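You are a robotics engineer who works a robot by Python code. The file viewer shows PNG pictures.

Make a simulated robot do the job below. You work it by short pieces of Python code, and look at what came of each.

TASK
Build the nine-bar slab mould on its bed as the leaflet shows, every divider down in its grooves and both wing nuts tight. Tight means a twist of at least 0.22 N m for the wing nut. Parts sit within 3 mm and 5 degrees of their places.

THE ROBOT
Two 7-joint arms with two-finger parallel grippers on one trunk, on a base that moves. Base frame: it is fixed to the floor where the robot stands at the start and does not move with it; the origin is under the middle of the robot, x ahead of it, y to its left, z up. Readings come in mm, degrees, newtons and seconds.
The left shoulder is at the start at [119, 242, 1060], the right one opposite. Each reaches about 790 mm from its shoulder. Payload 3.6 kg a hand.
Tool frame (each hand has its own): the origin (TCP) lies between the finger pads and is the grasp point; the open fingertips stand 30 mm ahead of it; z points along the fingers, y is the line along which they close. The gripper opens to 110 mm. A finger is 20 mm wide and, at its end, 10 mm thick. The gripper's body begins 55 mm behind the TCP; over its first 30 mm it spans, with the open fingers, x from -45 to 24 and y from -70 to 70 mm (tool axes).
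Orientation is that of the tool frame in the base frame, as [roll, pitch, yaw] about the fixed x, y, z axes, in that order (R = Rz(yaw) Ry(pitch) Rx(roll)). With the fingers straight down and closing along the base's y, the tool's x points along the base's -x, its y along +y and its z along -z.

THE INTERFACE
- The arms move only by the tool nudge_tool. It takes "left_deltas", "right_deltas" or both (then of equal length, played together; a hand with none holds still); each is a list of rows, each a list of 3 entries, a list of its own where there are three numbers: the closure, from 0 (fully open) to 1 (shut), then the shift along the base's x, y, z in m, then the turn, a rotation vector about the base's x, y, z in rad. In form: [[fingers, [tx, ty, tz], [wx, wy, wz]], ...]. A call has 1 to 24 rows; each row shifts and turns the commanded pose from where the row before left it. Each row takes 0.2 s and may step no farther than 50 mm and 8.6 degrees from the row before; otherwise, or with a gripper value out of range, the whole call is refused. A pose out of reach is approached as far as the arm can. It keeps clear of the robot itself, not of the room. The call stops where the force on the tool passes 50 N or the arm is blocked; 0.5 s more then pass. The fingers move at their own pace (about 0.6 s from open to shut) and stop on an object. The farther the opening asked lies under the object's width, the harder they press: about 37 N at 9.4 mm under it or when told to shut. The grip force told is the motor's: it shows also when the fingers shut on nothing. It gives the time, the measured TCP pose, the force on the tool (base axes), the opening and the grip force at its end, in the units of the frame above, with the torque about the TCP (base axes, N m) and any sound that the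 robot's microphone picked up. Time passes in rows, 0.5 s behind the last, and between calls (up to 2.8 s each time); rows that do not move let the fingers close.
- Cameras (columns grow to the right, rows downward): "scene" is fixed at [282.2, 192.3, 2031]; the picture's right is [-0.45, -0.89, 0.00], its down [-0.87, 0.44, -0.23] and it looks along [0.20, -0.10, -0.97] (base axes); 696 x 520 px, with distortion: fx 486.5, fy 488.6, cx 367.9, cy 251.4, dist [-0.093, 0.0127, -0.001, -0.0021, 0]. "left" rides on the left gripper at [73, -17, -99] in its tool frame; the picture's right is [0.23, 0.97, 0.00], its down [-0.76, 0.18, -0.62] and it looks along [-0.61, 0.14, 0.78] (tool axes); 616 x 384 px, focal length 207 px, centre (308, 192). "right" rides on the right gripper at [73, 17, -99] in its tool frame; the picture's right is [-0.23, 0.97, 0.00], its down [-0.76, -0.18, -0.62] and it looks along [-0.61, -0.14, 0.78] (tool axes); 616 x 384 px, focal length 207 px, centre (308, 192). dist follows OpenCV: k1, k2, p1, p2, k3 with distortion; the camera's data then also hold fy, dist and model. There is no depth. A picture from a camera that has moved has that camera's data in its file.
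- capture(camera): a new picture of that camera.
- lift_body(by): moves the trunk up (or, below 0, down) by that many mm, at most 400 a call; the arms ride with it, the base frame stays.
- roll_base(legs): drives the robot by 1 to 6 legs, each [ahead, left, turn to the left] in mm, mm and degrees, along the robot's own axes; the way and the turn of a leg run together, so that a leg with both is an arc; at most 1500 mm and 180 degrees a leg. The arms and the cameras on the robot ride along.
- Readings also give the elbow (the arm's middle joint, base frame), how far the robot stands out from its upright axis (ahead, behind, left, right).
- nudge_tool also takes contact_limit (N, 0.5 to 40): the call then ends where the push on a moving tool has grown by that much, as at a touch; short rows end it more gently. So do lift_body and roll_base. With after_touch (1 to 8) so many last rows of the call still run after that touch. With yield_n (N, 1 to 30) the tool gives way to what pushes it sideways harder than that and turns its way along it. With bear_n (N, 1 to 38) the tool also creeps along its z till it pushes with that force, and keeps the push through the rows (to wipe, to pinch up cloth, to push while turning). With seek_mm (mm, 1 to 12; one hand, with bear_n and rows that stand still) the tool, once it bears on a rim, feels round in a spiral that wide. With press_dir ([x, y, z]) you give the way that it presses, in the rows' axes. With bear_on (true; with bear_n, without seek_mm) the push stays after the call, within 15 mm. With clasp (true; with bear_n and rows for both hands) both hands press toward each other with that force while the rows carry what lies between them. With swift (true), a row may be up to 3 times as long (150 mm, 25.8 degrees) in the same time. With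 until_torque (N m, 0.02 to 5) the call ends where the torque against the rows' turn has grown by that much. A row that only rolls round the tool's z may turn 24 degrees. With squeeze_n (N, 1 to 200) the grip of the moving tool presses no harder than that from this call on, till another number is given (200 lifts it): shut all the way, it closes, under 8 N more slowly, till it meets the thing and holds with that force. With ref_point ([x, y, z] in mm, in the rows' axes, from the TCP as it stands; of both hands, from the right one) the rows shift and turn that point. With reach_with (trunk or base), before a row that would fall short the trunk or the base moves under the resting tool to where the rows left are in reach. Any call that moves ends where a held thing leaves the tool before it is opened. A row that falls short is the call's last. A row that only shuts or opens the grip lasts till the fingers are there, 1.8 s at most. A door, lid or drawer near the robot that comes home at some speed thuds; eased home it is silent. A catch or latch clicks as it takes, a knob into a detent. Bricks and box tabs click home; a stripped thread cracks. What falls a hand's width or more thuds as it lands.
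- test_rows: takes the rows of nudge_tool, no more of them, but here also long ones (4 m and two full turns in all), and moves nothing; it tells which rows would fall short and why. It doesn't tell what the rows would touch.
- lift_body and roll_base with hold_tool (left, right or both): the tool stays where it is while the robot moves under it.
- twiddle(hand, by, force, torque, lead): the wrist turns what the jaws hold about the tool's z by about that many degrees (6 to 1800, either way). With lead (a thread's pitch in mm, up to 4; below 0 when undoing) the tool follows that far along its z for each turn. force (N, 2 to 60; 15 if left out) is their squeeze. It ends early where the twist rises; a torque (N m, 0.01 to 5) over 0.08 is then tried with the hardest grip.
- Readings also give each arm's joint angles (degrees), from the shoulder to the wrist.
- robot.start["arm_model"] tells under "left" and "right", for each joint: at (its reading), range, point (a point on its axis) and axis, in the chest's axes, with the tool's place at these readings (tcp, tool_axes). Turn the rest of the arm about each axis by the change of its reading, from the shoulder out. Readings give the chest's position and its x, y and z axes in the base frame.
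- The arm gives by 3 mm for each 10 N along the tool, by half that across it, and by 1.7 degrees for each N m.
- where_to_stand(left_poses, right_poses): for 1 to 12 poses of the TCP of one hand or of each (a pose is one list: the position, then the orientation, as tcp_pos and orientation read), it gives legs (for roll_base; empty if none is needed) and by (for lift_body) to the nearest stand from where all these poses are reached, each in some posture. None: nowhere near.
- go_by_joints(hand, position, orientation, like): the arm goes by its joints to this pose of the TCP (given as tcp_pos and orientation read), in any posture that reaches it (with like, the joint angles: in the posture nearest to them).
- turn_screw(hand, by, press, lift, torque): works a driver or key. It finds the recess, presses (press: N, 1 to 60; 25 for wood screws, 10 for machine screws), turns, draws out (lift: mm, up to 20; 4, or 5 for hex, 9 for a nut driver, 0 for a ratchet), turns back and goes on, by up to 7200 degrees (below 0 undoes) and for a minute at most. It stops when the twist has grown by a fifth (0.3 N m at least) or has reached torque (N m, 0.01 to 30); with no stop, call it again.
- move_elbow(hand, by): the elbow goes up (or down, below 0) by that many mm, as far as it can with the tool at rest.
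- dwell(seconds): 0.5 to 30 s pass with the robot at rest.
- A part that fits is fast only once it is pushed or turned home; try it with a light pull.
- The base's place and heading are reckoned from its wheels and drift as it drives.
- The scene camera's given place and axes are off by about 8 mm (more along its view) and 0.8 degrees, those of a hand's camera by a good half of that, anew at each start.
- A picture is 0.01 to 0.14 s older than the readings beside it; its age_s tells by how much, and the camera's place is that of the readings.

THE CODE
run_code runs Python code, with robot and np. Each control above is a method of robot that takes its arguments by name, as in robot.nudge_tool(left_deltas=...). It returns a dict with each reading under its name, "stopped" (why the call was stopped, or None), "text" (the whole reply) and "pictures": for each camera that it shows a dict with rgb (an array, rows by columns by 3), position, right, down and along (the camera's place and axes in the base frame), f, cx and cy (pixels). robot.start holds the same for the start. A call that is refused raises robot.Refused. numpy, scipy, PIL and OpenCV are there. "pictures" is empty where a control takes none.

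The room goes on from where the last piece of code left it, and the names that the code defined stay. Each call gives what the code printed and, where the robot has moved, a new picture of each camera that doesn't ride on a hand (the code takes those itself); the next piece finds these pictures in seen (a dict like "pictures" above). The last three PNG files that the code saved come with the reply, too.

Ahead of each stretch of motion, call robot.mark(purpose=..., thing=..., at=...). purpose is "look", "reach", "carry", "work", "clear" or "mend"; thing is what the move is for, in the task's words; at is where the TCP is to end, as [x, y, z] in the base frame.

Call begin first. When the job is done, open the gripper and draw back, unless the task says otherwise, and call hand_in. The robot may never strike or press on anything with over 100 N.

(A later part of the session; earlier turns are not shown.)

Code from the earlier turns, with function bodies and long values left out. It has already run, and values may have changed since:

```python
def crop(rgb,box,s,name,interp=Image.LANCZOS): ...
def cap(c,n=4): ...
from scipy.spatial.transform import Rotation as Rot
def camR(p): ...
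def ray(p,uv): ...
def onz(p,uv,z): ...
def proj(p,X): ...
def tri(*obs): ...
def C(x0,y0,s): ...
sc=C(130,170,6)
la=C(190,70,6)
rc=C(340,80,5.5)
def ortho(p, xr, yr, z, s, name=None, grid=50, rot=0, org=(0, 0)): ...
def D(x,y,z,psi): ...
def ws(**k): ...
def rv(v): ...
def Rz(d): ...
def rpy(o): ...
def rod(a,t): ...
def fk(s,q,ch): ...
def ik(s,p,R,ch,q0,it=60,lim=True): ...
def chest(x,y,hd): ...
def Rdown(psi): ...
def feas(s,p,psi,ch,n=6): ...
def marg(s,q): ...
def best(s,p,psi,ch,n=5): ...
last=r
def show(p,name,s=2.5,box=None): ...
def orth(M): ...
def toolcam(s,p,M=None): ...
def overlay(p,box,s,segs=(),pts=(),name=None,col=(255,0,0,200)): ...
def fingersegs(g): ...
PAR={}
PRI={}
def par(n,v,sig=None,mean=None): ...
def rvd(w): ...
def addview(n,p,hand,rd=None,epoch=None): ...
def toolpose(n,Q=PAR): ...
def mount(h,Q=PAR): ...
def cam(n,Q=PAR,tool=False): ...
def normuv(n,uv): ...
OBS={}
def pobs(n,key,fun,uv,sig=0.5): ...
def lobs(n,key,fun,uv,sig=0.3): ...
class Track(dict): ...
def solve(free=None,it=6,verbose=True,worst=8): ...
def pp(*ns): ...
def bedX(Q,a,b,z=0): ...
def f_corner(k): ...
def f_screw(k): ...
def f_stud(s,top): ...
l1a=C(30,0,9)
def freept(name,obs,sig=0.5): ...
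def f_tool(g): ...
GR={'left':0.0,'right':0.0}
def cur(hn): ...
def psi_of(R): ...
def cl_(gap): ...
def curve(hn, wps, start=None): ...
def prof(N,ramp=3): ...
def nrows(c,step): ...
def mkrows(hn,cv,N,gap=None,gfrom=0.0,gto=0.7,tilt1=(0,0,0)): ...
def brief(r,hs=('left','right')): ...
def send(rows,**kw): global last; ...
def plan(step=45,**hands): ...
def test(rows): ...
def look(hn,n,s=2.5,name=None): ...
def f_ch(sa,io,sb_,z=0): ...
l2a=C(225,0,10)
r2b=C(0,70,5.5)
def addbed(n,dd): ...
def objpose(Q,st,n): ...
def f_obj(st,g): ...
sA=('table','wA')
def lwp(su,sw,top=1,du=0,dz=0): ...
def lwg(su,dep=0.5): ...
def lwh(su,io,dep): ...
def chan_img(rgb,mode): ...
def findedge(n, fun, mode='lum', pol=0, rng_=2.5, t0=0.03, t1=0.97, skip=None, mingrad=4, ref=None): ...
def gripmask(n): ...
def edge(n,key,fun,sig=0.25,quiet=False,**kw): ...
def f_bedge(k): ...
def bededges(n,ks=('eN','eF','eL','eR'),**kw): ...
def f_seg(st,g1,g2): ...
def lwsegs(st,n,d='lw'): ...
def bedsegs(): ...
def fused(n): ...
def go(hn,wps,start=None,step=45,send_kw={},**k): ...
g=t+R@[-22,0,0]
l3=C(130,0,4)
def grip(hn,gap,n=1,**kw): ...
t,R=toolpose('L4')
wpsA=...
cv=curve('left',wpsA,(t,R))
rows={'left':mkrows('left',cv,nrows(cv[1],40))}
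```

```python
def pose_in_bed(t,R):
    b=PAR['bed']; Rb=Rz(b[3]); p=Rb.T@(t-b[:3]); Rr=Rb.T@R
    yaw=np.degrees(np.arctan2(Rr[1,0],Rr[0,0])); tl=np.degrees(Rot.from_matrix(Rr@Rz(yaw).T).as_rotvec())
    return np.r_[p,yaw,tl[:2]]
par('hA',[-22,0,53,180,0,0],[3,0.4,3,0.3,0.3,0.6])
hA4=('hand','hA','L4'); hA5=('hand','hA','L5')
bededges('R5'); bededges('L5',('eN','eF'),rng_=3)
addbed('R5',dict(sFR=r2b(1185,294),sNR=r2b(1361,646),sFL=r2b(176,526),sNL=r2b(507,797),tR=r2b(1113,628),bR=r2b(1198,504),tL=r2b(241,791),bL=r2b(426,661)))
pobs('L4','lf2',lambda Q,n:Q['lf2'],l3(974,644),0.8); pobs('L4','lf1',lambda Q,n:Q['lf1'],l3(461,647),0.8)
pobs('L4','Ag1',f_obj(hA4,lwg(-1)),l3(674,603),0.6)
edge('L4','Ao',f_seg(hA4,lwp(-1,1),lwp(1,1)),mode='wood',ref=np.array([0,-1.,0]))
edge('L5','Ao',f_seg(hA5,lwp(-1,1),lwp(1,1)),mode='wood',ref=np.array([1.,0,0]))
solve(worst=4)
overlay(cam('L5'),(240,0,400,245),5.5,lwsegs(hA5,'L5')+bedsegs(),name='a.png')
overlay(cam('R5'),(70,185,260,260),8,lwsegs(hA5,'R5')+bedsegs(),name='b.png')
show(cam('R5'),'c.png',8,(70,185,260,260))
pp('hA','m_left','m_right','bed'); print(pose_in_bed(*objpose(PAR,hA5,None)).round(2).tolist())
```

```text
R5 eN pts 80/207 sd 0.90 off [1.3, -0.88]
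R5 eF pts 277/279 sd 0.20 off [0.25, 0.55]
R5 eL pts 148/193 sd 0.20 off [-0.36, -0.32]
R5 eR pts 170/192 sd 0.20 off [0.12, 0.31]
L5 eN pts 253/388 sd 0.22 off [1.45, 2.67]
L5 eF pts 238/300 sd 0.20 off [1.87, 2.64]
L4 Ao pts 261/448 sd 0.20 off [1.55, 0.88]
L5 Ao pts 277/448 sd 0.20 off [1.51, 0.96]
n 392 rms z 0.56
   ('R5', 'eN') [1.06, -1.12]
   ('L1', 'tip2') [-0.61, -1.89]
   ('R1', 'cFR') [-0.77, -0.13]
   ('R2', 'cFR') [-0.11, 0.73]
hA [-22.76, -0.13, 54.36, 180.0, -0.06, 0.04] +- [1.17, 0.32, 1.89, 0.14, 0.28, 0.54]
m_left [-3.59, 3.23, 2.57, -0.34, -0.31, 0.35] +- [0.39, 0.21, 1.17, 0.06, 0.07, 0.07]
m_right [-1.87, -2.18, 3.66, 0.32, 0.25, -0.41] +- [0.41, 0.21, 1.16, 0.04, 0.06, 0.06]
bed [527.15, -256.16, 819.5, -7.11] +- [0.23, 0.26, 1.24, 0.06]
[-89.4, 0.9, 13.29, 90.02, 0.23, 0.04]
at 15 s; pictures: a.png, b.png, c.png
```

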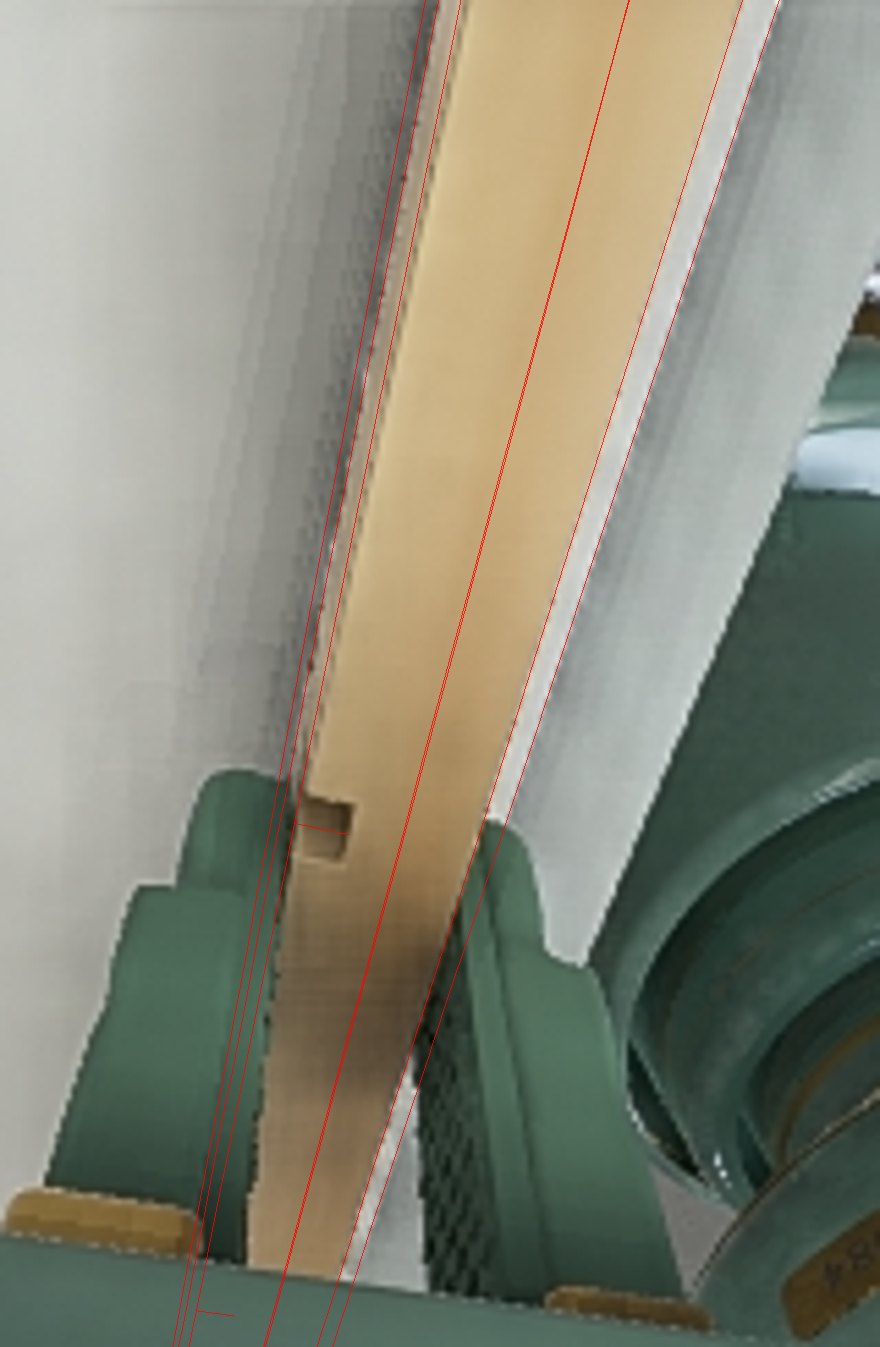

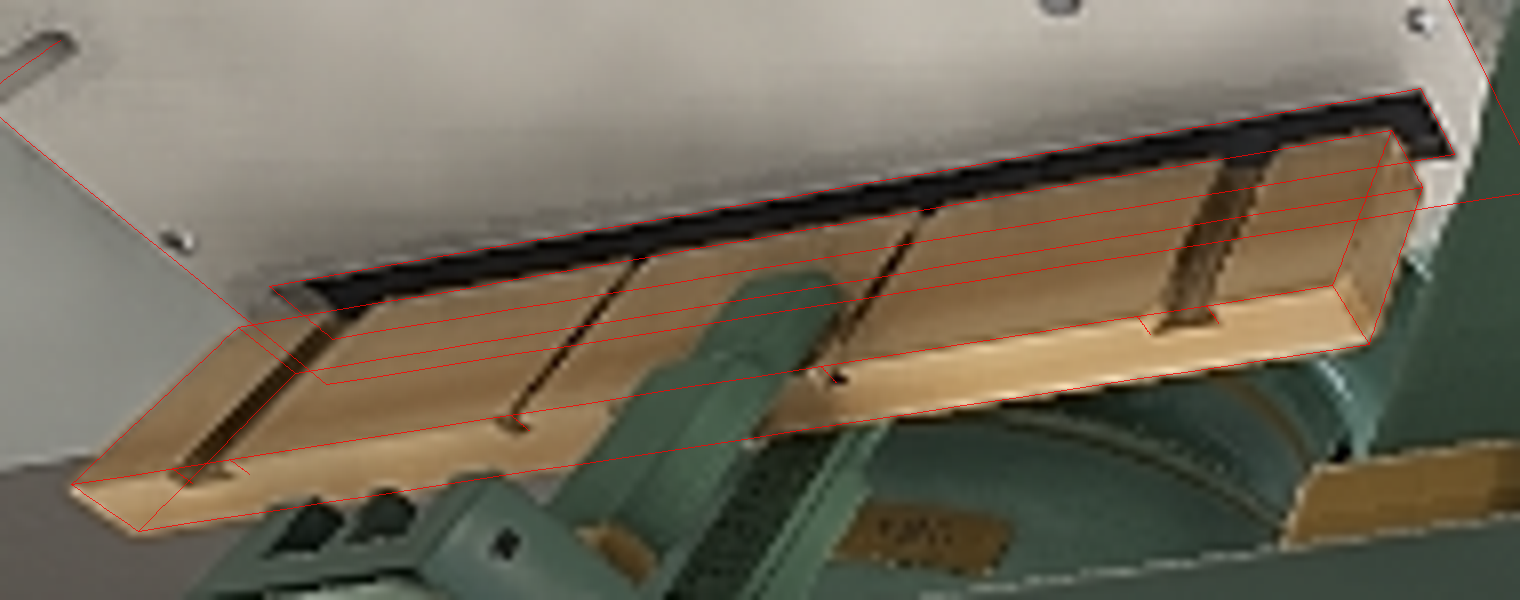

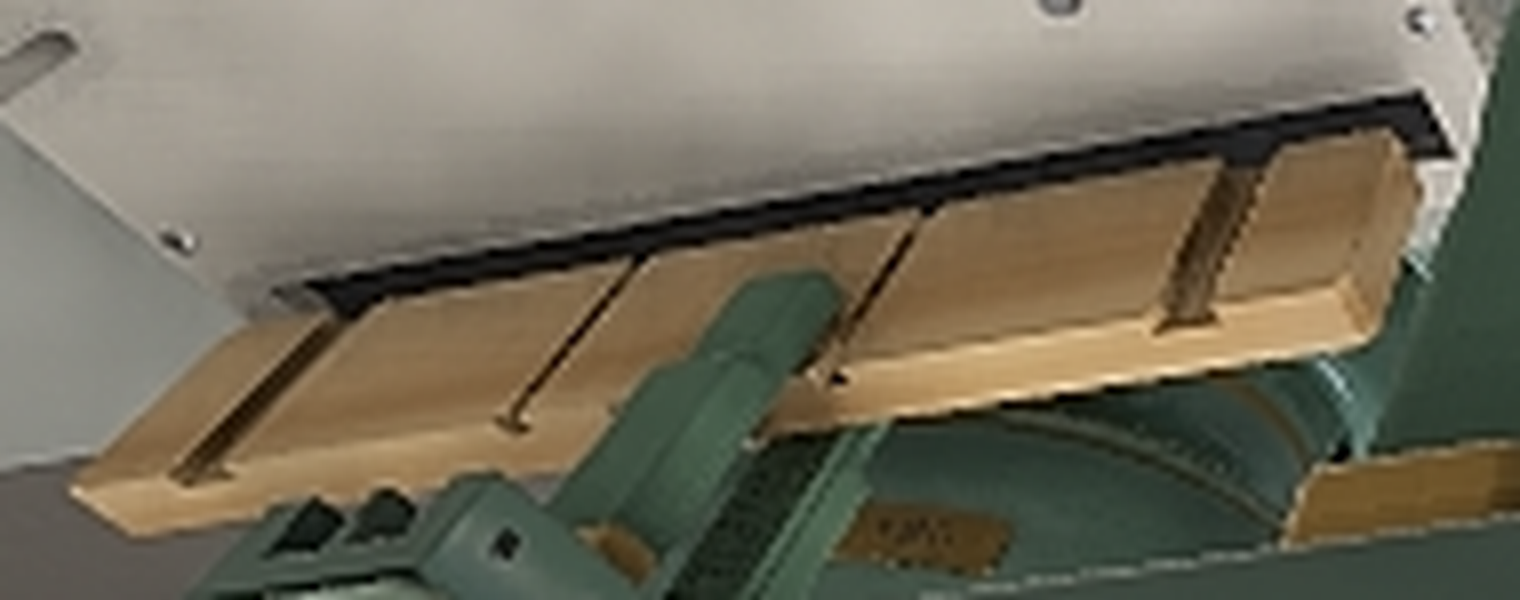

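```python
OBS.pop(('R5','eN'))
r5=C(70,185,8); l5=C(240,0,5.5)
for key,g,uv,sg in [('g2',lwg(1),(514,424),.5),('g1',lwg(-1),(828,374),.6),('hi1',lwh(-1,0,1),(1152,334),.5),('ho1',lwh(-1,1,1),(1221,321),.5),('ho2',lwh(1,1,1),(182,487),.7),('hi2',lwh(1,0,1),(241,475),.7)]:
    pobs('R5','A'+key,f_obj(hA5,g),r5(*uv),sg)
pobs('L5','Ag1',f_obj(hA5,lwg(-1)),l5(323,830),0.6)
edge('R5','Agb',f_seg(hA5,lwp(-1,-1,0),lwp(1,-1,0)),mode='wood',ref=np.array([0,0,1.]),sig=0.4)
edge('R5','Ao',f_seg(hA5,lwp(-1,1),lwp(1,1)),mode='wood',ref=np.array([1.,0,0]))
solve(worst=4)
pp('hA','lw','chan','bed','table'); print(pose_in_bed(*objpose(PAR,hA5,None)).round(2).tolist())
```

```text
R5 Agb pts 170/197 sd 0.20 off [0.34, 0.17]
R5 Ao pts 114/209 sd 0.52 off [-0.3, 0.0]
n 408 rms z 0.52
   ('L1', 'tip2') [-0.62, -1.91]
   ('R1', 'cFR') [-0.77, -0.13]
   ('R2', 'cFR') [-0.1, 0.74]
   ('L0', 'sNL') [0.11, 0.63]
hA [-23.23, -0.21, 54.58, 179.93, -0.07, -0.17] +- [0.65, 0.26, 1.37, 0.11, 0.26, 0.23]
lw [158.49, 9.11, 49.42, 39.2, 114.3, 130.17, 5.5] +- [0.66, 0.1, 0.86, 0.38, 0.53, 0.55, 0.28]
chan [79.25, 100.26, 161.38, 5.0] +- [0.26, 0.27, 0.24, 2.0]
bed [527.13, -256.17, 819.58, -7.11] +- [0.23, 0.25, 1.2, 0.06]
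table [804.03] +- [1.46]
[-89.28, 1.42, 12.99, 89.94, 0.44, 0.06]
at 15 s; pictures: none, as the robot has not moved
```

```python
def corr(st,a,b,yaw,dz=0,tiltgain=1.0,z=None):
    # delta of the tool that puts the held part at (a,b,yaw) in the bed frame, upright
    t,R=objpose(PAR,st,None); tt,Rt=toolpose(st[2]); pb=pose_in_bed(t,R)
    Rb=Rz(PAR['bed'][3]); dy=(yaw-pb[3]+180)%360-180
    dR=rvd(Rb@np.array([-pb[4]*tiltgain,-pb[5]*tiltgain,dy])); tg=bedX(PAR,a,b,pb[2]+dz if z is None else z)
    return tg+dR@(tt-t)-tt,Rot.from_matrix(dR).as_rotvec()
def row(hn,d,w=(0,0,0),g=None): return [GR[hn] if g is None else cl_(g),(np.array(d,float)/1000).tolist(),[float(x) for x in w]]
d,w=corr(hA5,-89.75,0.1,90,dz=-6,tiltgain=0.85); print(d,np.degrees(w).round(2).tolist())
robot.mark(purpose='carry',thing='long wall',at=[435,-268,868])
z0=last['left_tcp_pos'][2]
r=send({'left':[row('left',d,w)]+[row('left',[0,0,-2.5])]*7},contact_limit=10)
print('sank',z0-last['left_tcp_pos'][2])
look('left','L6'); look('right','R6'); hA6=('hand','hA','L6')
print(pose_in_bed(*objpose(PAR,hA6,None)).round(2).tolist())
overlay(cam('R6'),(70,180,260,260),8,lwsegs(hA6,'R6')+bedsegs(),name='b.png'); show(cam('R6'),'c.png',8,(70,180,260,260))
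```

```text
[-0.6 -0.9 -5.8] [-0.38, -0.0, 0.06]
t 17.3 stopped: stopped in row 8 (left hand): the force on the tool changed by as much as was asked; the commanded pose now lies on the row's line, as far along as the tool got
left [435.1, -268.4, 869.2] [-179.9, 0.0, -97.1] F [0.5, 0.2, -1.0] T [0.03, 0.03, 0.02] gap 17.5 37.0 
     q [109.5, 2.2, -92.9, 107.8, -120.6, 104.4, 6.1] elb [619.6, -49.1, 1074.3]
  | left joints allow a turn about the tool's z of: [180.0, -190.0]
  | stopped in row 8 (left hand): the force on the tool changed by as much as was asked; the commanded pose now lies on the row's line, as far along as the tool got
chest [222.0, -72.8, 1066.3] [137.4, -20.9, -30.5]
sank 18.09999999999991
[-89.29, -0.01, -5.11, 89.9, 0.1, -0.06]
at 17 s; pictures: scene, b.png, c.png
```

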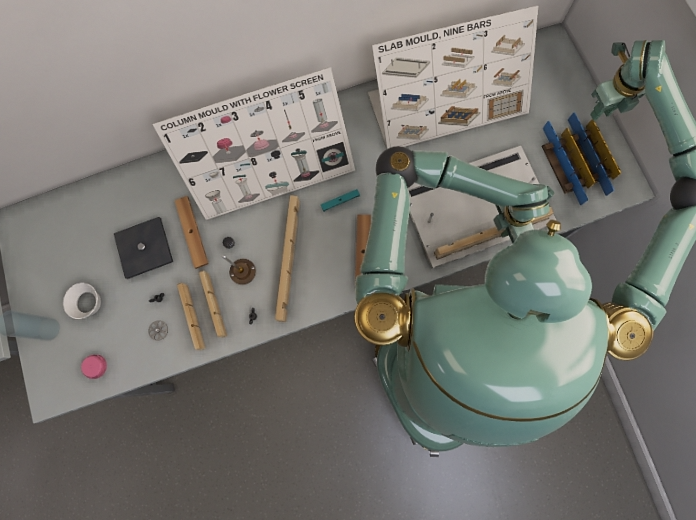

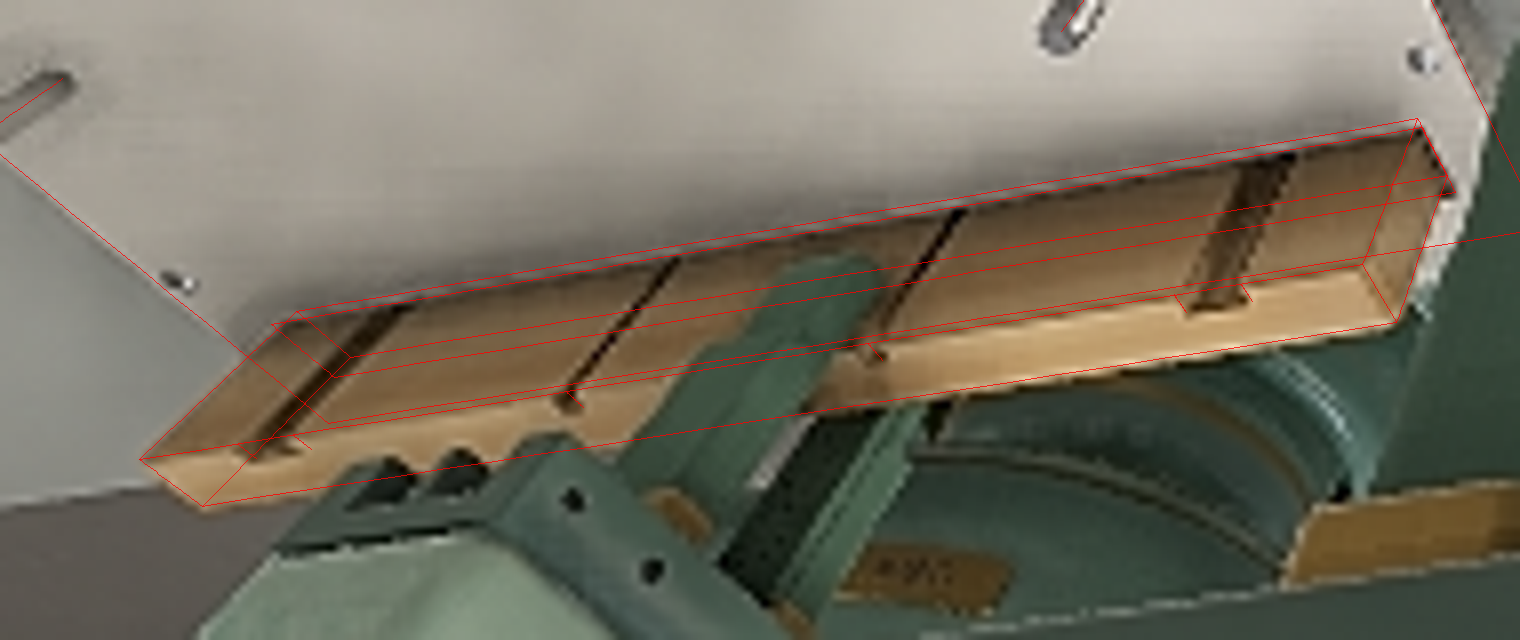

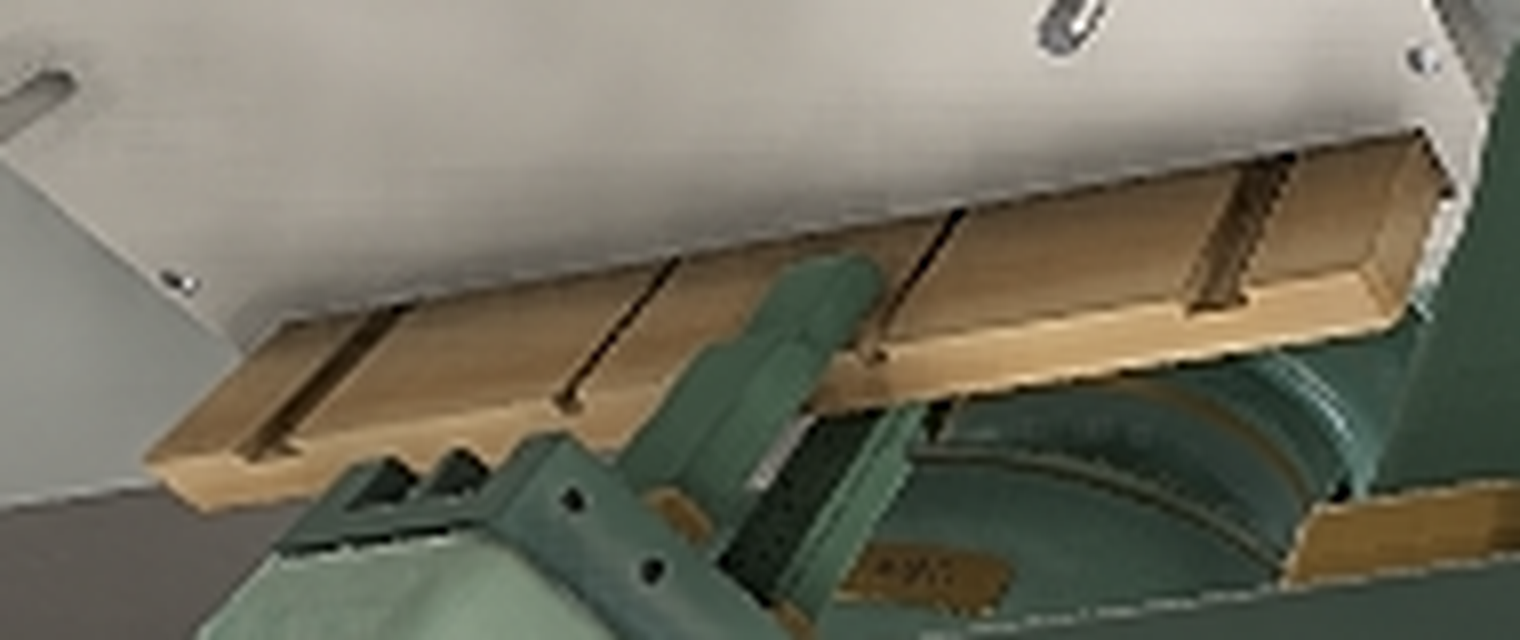

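```python
for n,uv in (('R2',r2b(97,398)),('R2',r2b(156,450)),('L2',l2a(280,570)),('L1',l1a(325,265))):
    print(n,[ (Rz(-PAR['bed'][3])@(onz(cam(n),uv,PAR['bed'][2]-d)-PAR['bed'][:3])).round(1).tolist() for d in (4,5,6,7)])
ortho(cam('S5'),(440,820),(120,400),853,3.2,'a.png',grid=20).size
par('wB',[620,252,-31]); sB=('table','wB')
overlay(cam('L2'),(440,40,616,220),7,lwsegs(sB,'L2'),name='b.png')
overlay(cam('L0'),(245,110,360,220),11,lwsegs(sB,'L0'),name='c.png')
```

```text
R2 [[98.8, 157.1, -4.0], [98.6, 158.7, -5.0], [98.5, 160.3, -6.0], [98.4, 161.9, -7.0]]
R2 [[81.9, 157.6, -4.0], [81.7, 159.2, -5.0], [81.5, 160.8, -6.0], [81.3, 162.4, -7.0]]
L2 [[98.2, 159.5, -4.0], [98.3, 159.3, -5.0], [98.5, 159.1, -6.0], [98.6, 158.9, -7.0]]
L1 [[-97.8, -157.9, -4.0], [-97.9, -158.8, -5.0], [-98.1, -159.7, -6.0], [-98.2, -160.6, -7.0]]
at 17 s; pictures: a.png, b.png, c.png
```

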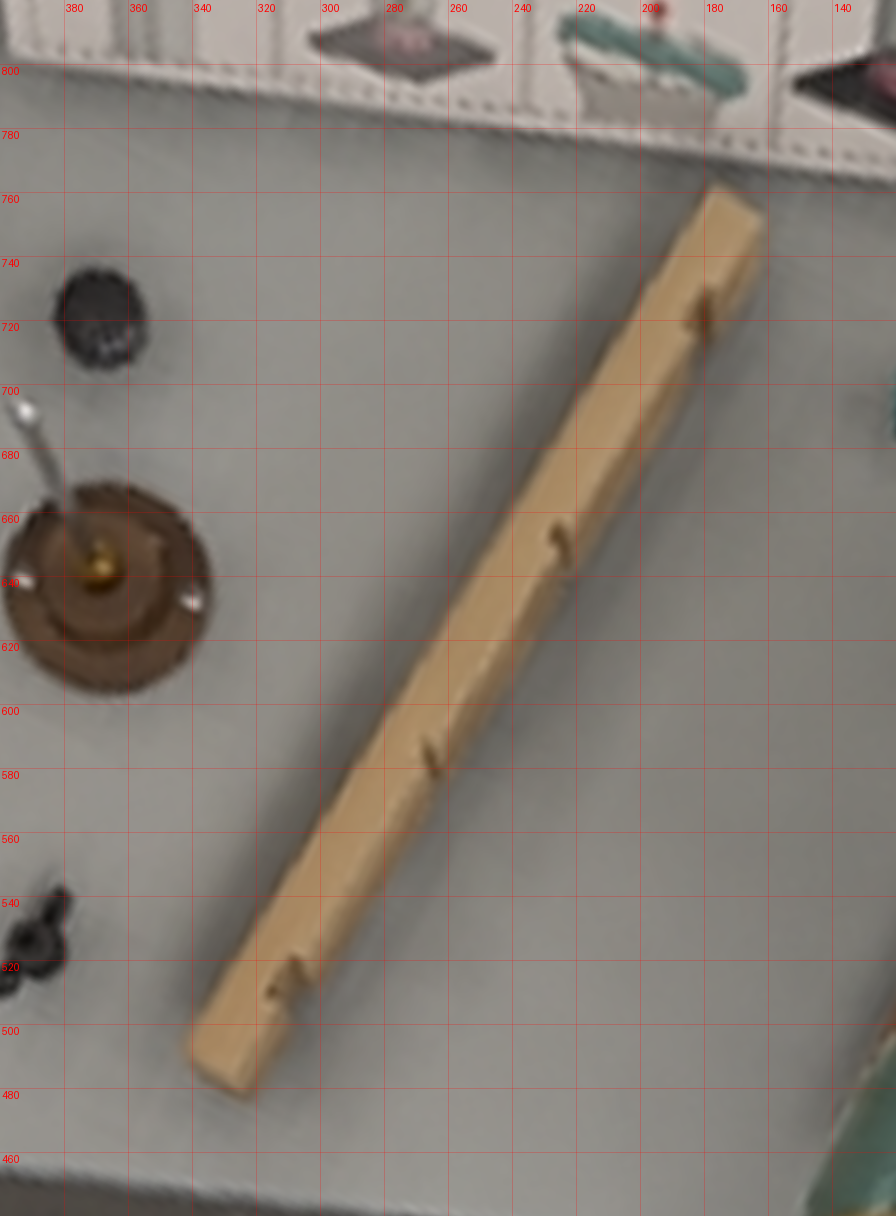

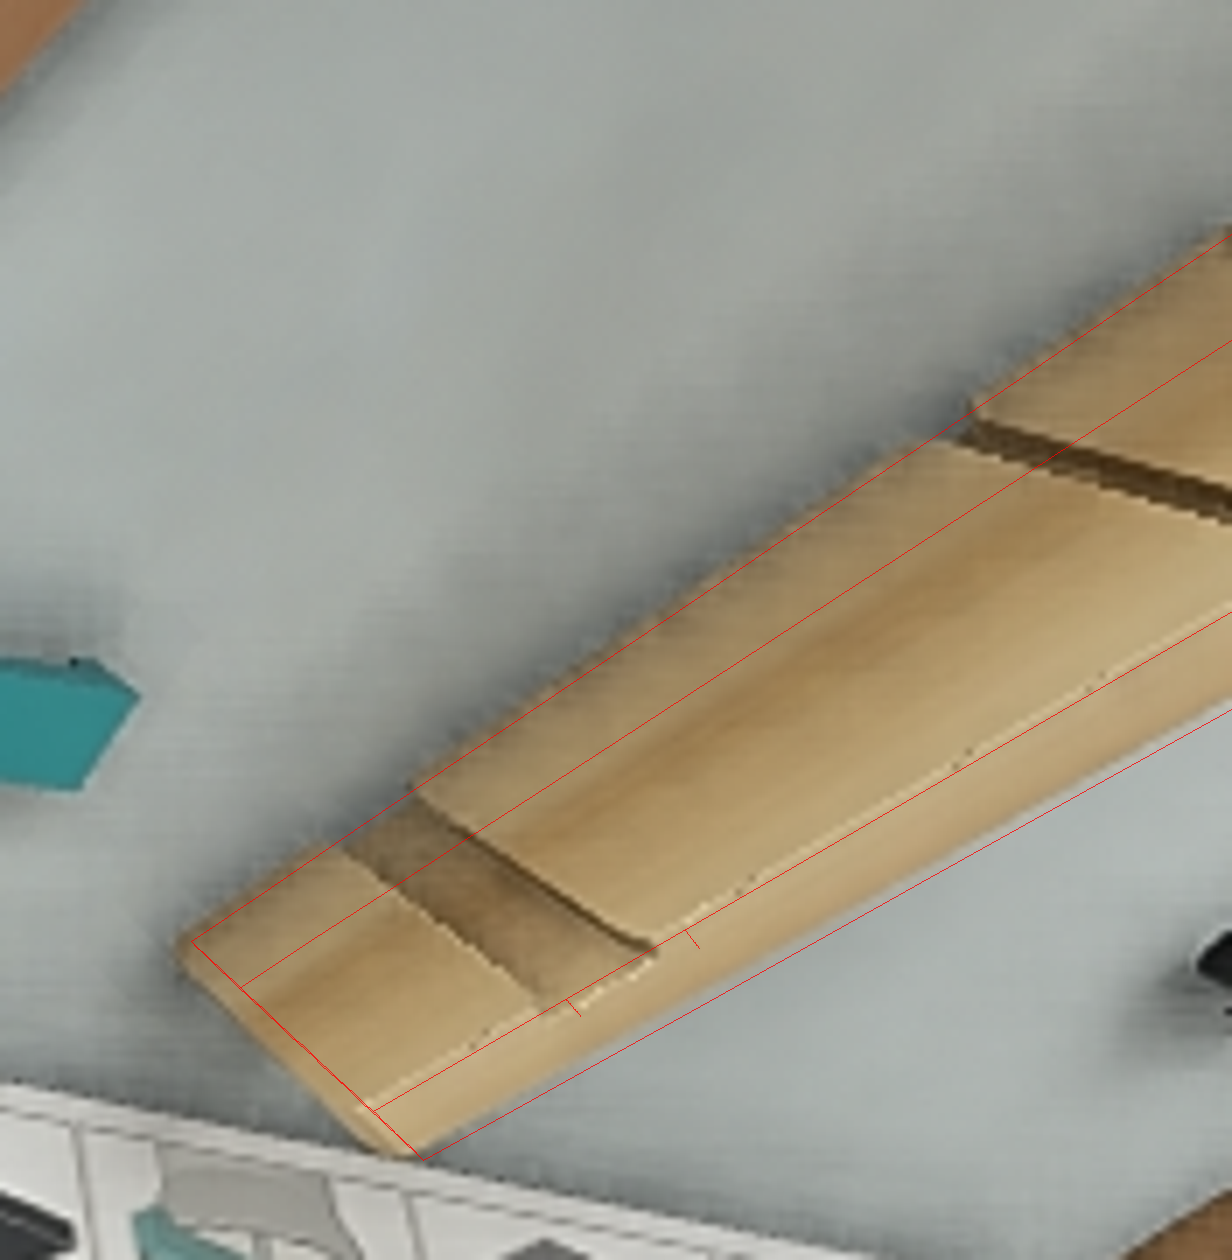

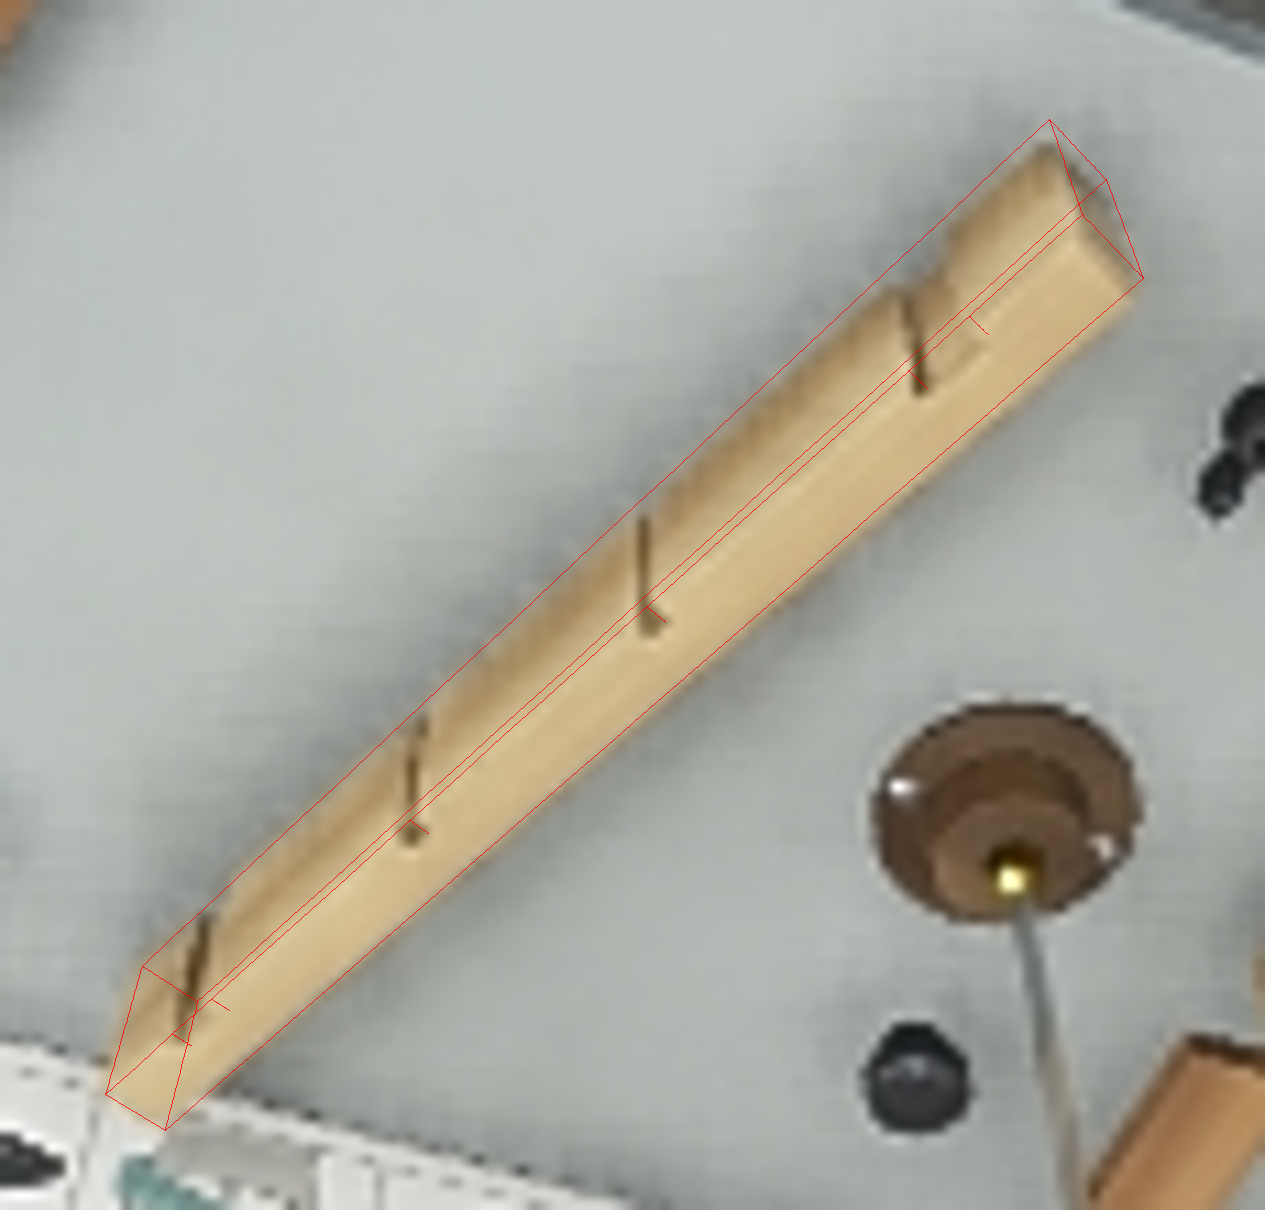

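```python
PRI['chan'][0][3]=5.0; PRI['chan'][1][3]=0.3
l0c=C(245,110,11); l2b=C(440,40,7)
pobs('L0','Bg1',f_obj(sB,lwg(-1)),l0c(650,624),.7); pobs('L0','Bg2',f_obj(sB,lwg(1)),l0c(412,834),.7); pobs('L2','Bhi',f_obj(sB,lwh(1,0,1)),l2b(661,955),.7)
solve(free=['wB'],verbose=False)
edge('L0','Bo',f_seg(sB,lwp(-1,1),lwp(1,1)),mode='wood',ref=np.array([-.5,-.87,0])); edge('L2','Bo',f_seg(sB,lwp(-1,1),lwp(1,1)),mode='wood',ref=np.array([-.5,-.87,0]))
edge('L1','Bo',f_seg(sB,lwp(-1,1),lwp(1,1)),mode='wood',ref=np.array([-.5,-.87,0]))
edge('S5','Bo',f_seg(sB,lwp(-1,1),lwp(1,1)),mode='wood',ref=np.array([-.5,-.87,0]))
solve(worst=3); pp('wB')
t,R=objpose(PAR,sB,None); pre=t+R@[62,0,0]; yb=PAR['wB'][2]; print(pre)
t0,R0_=toolpose('L6')
GR_=GR['left']; GR['left']=cl_(44)
cv=curve('left',[(t0[0],t0[1],905,262.9),(480,-235,945,268),(620,-40,965,295),(pre[0],pre[1]-40,950,325),(pre[0],pre[1],925,360+yb)],(t0,R0_))
rows={'left':[row('left',[0,0,0])]+mkrows('left',cv,nrows(cv[1],45))}; GR['left']=GR_
r=test(rows)
if 'every row' in r['text']:
    robot.mark(purpose='clear',thing='long wall',at=[435,-268,905])
    r=send({'left':rows['left'][:1]})
    robot.mark(purpose='reach',thing='second long wall',at=[*pre[:2].round().tolist(),925])
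    r=send({'left':rows['left'][1:]})
    look('left','L7'); look('right','R7'); overlay(cam('L7'),(0,0,616,300),2.6,lwsegs(sB,'L7'),name='a.png'); show(cam('R7'),'c.png',8,(70,180,260,260))
```

```text
L0 Bo pts 158/158 sd 0.20 off [0.58, -0.86]
L2 Bo pts 176/176 sd 0.20 off [0.53, -0.36]
L1 Bo pts 204/204 sd 0.20 off [0.13, -1.12]
S5 Bo pts 168/168 sd 0.20 off [0.22, -1.36]
n 422 rms z 0.51
   ('L1', 'tip2') [-0.66, -1.97]
   ('R1', 'cFR') [-0.73, -0.11]
   ('R2', 'cFR') [-0.09, 0.72]
wB [623.43, 251.5, -31.66] +- [0.87, 0.72, 0.15]
[676.2 219.  803.1]
18 rows: every row is in reach
t 17.8 stopped: None
left [434.8, -268.0, 868.2] [-179.9, 0.0, -97.1] F [-0.1, 0.3, -0.7] T [0.0, 0.01, -0.01] gap 44.2 0.1 
     q [109.4, 2.2, -92.9, 107.8, -120.7, 104.4, 6.2] elb [620.7, -46.8, 1074.8]
  | left joints allow a turn about the tool's z of: [180.0, -190.0]
chest [222.1, -72.8, 1066.3] [137.4, -20.9, -30.5]
t 21.7 stopped: None
left [675.3, 220.8, 924.7] [179.9, -0.4, -31.6] F [-0.1, 0.1, 0.2] T [-0.01, 0.01, -0.02] gap 44.2 0.0 
     q [124.2, 105.1, -92.4, 124.8, -133.5, 131.7, -28.8] elb [475.0, 415.7, 1042.6]
  | left joints allow a turn about the tool's z of: [150.0, -220.0]
chest [223.8, -71.3, 1061.9] [137.4, -20.9, -30.5]
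at 22 s; pictures: scene, a.png, c.png
```

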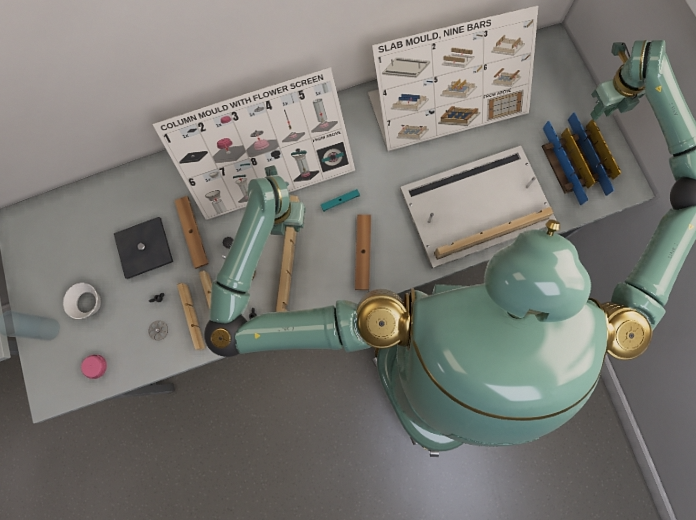

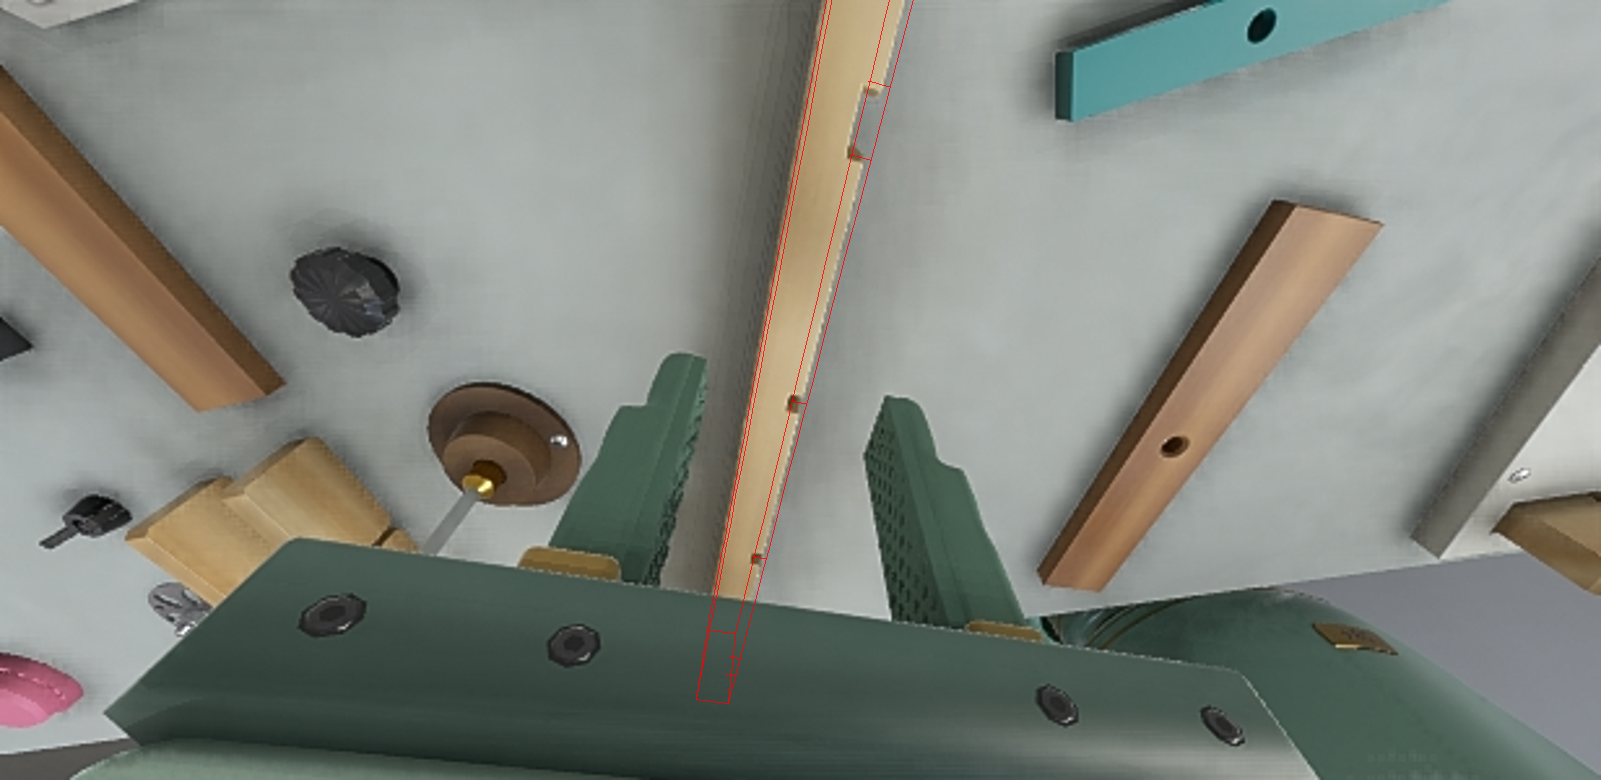

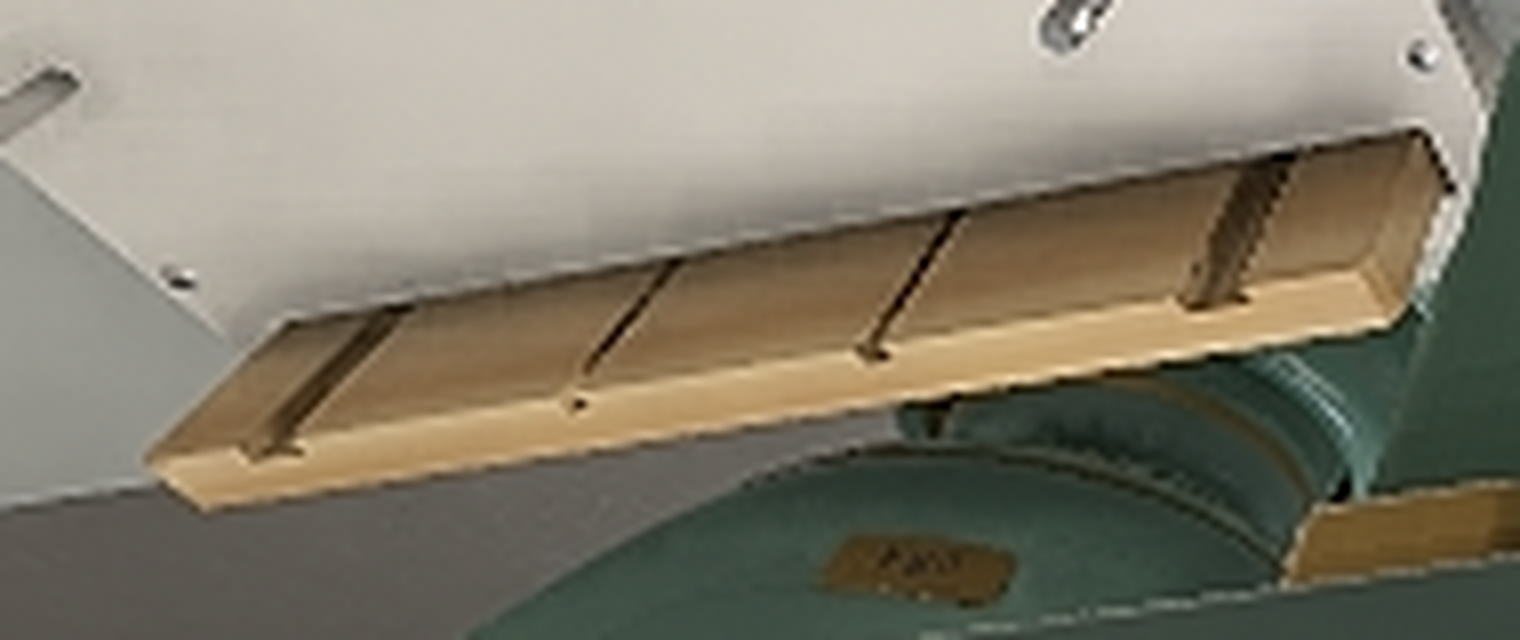

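```python
print('rod top',tri((cam('S0'),sc(560,516)),(cam('R0'),rc(1367,730)),(cam('L0'),la(933,978))), PAR['brass'])
show(cam('L7'),'a.png',6.5,(260,10,380,235))
h26=C(0,0,2.6)
pobs('L7','teal',lambda Q,n:Q['teal'],h26(1262,25),0.8); pobs('L7','hole1',lambda Q,n:Q['hole1'],h26(1175,445),0.6); pobs('L7','brass',lambda Q,n:Q['brass'],h26(480,487),1.0); addbed('L7',dict(sNL=h26(1519,475)))
edge('L7','Bg',f_seg(sB,lwp(-1,-1),lwp(1,-1)),mode='wood',ref=np.array([.5,.87,0]),rng_=4)
edge('L7','Bo',f_seg(sB,lwp(-1,1),lwp(1,1)),mode='wood',ref=np.array([-.5,-.87,0]),rng_=4)
solve(worst=4); pp('wB','m_left','v_L7')
overlay(cam('L7'),(260,10,380,235),6.5,lwsegs(sB,'L7'),name='b.png')
```

```text
rod top (array([649.6, 371.9, 980.9]), array([0.3, 0.6, 0.8])) [650.  370.9 833. ]
L7 Bg pts 293/389 sd 0.20 off [-1.51, -2.63]
L7 Bo pts 315/381 sd 0.21 off [-1.68, -2.7]
n 434 rms z 0.51
   ('L1', 'tip2') [-0.99, -2.1]
   ('R2', 'cFR') [-0.07, 0.75]
   ('R1', 'cFR') [-0.71, -0.1]
   ('L0', 'bL') [0.61, -0.96]
wB [623.71, 252.53, -31.64] +- [0.69, 0.5, 0.09]
m_left [-3.57, 3.17, 2.34, -0.46, -0.29, 0.35] +- [0.32, 0.19, 1.12, 0.04, 0.06, 0.05]
v_L7 [-0.07, -0.39, 0.14, -0.03, 0.01, 0.02] +- [0.37, 0.35, 0.35, 0.05, 0.05, 0.04]
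at 22 s; pictures: a.png, b.png
```

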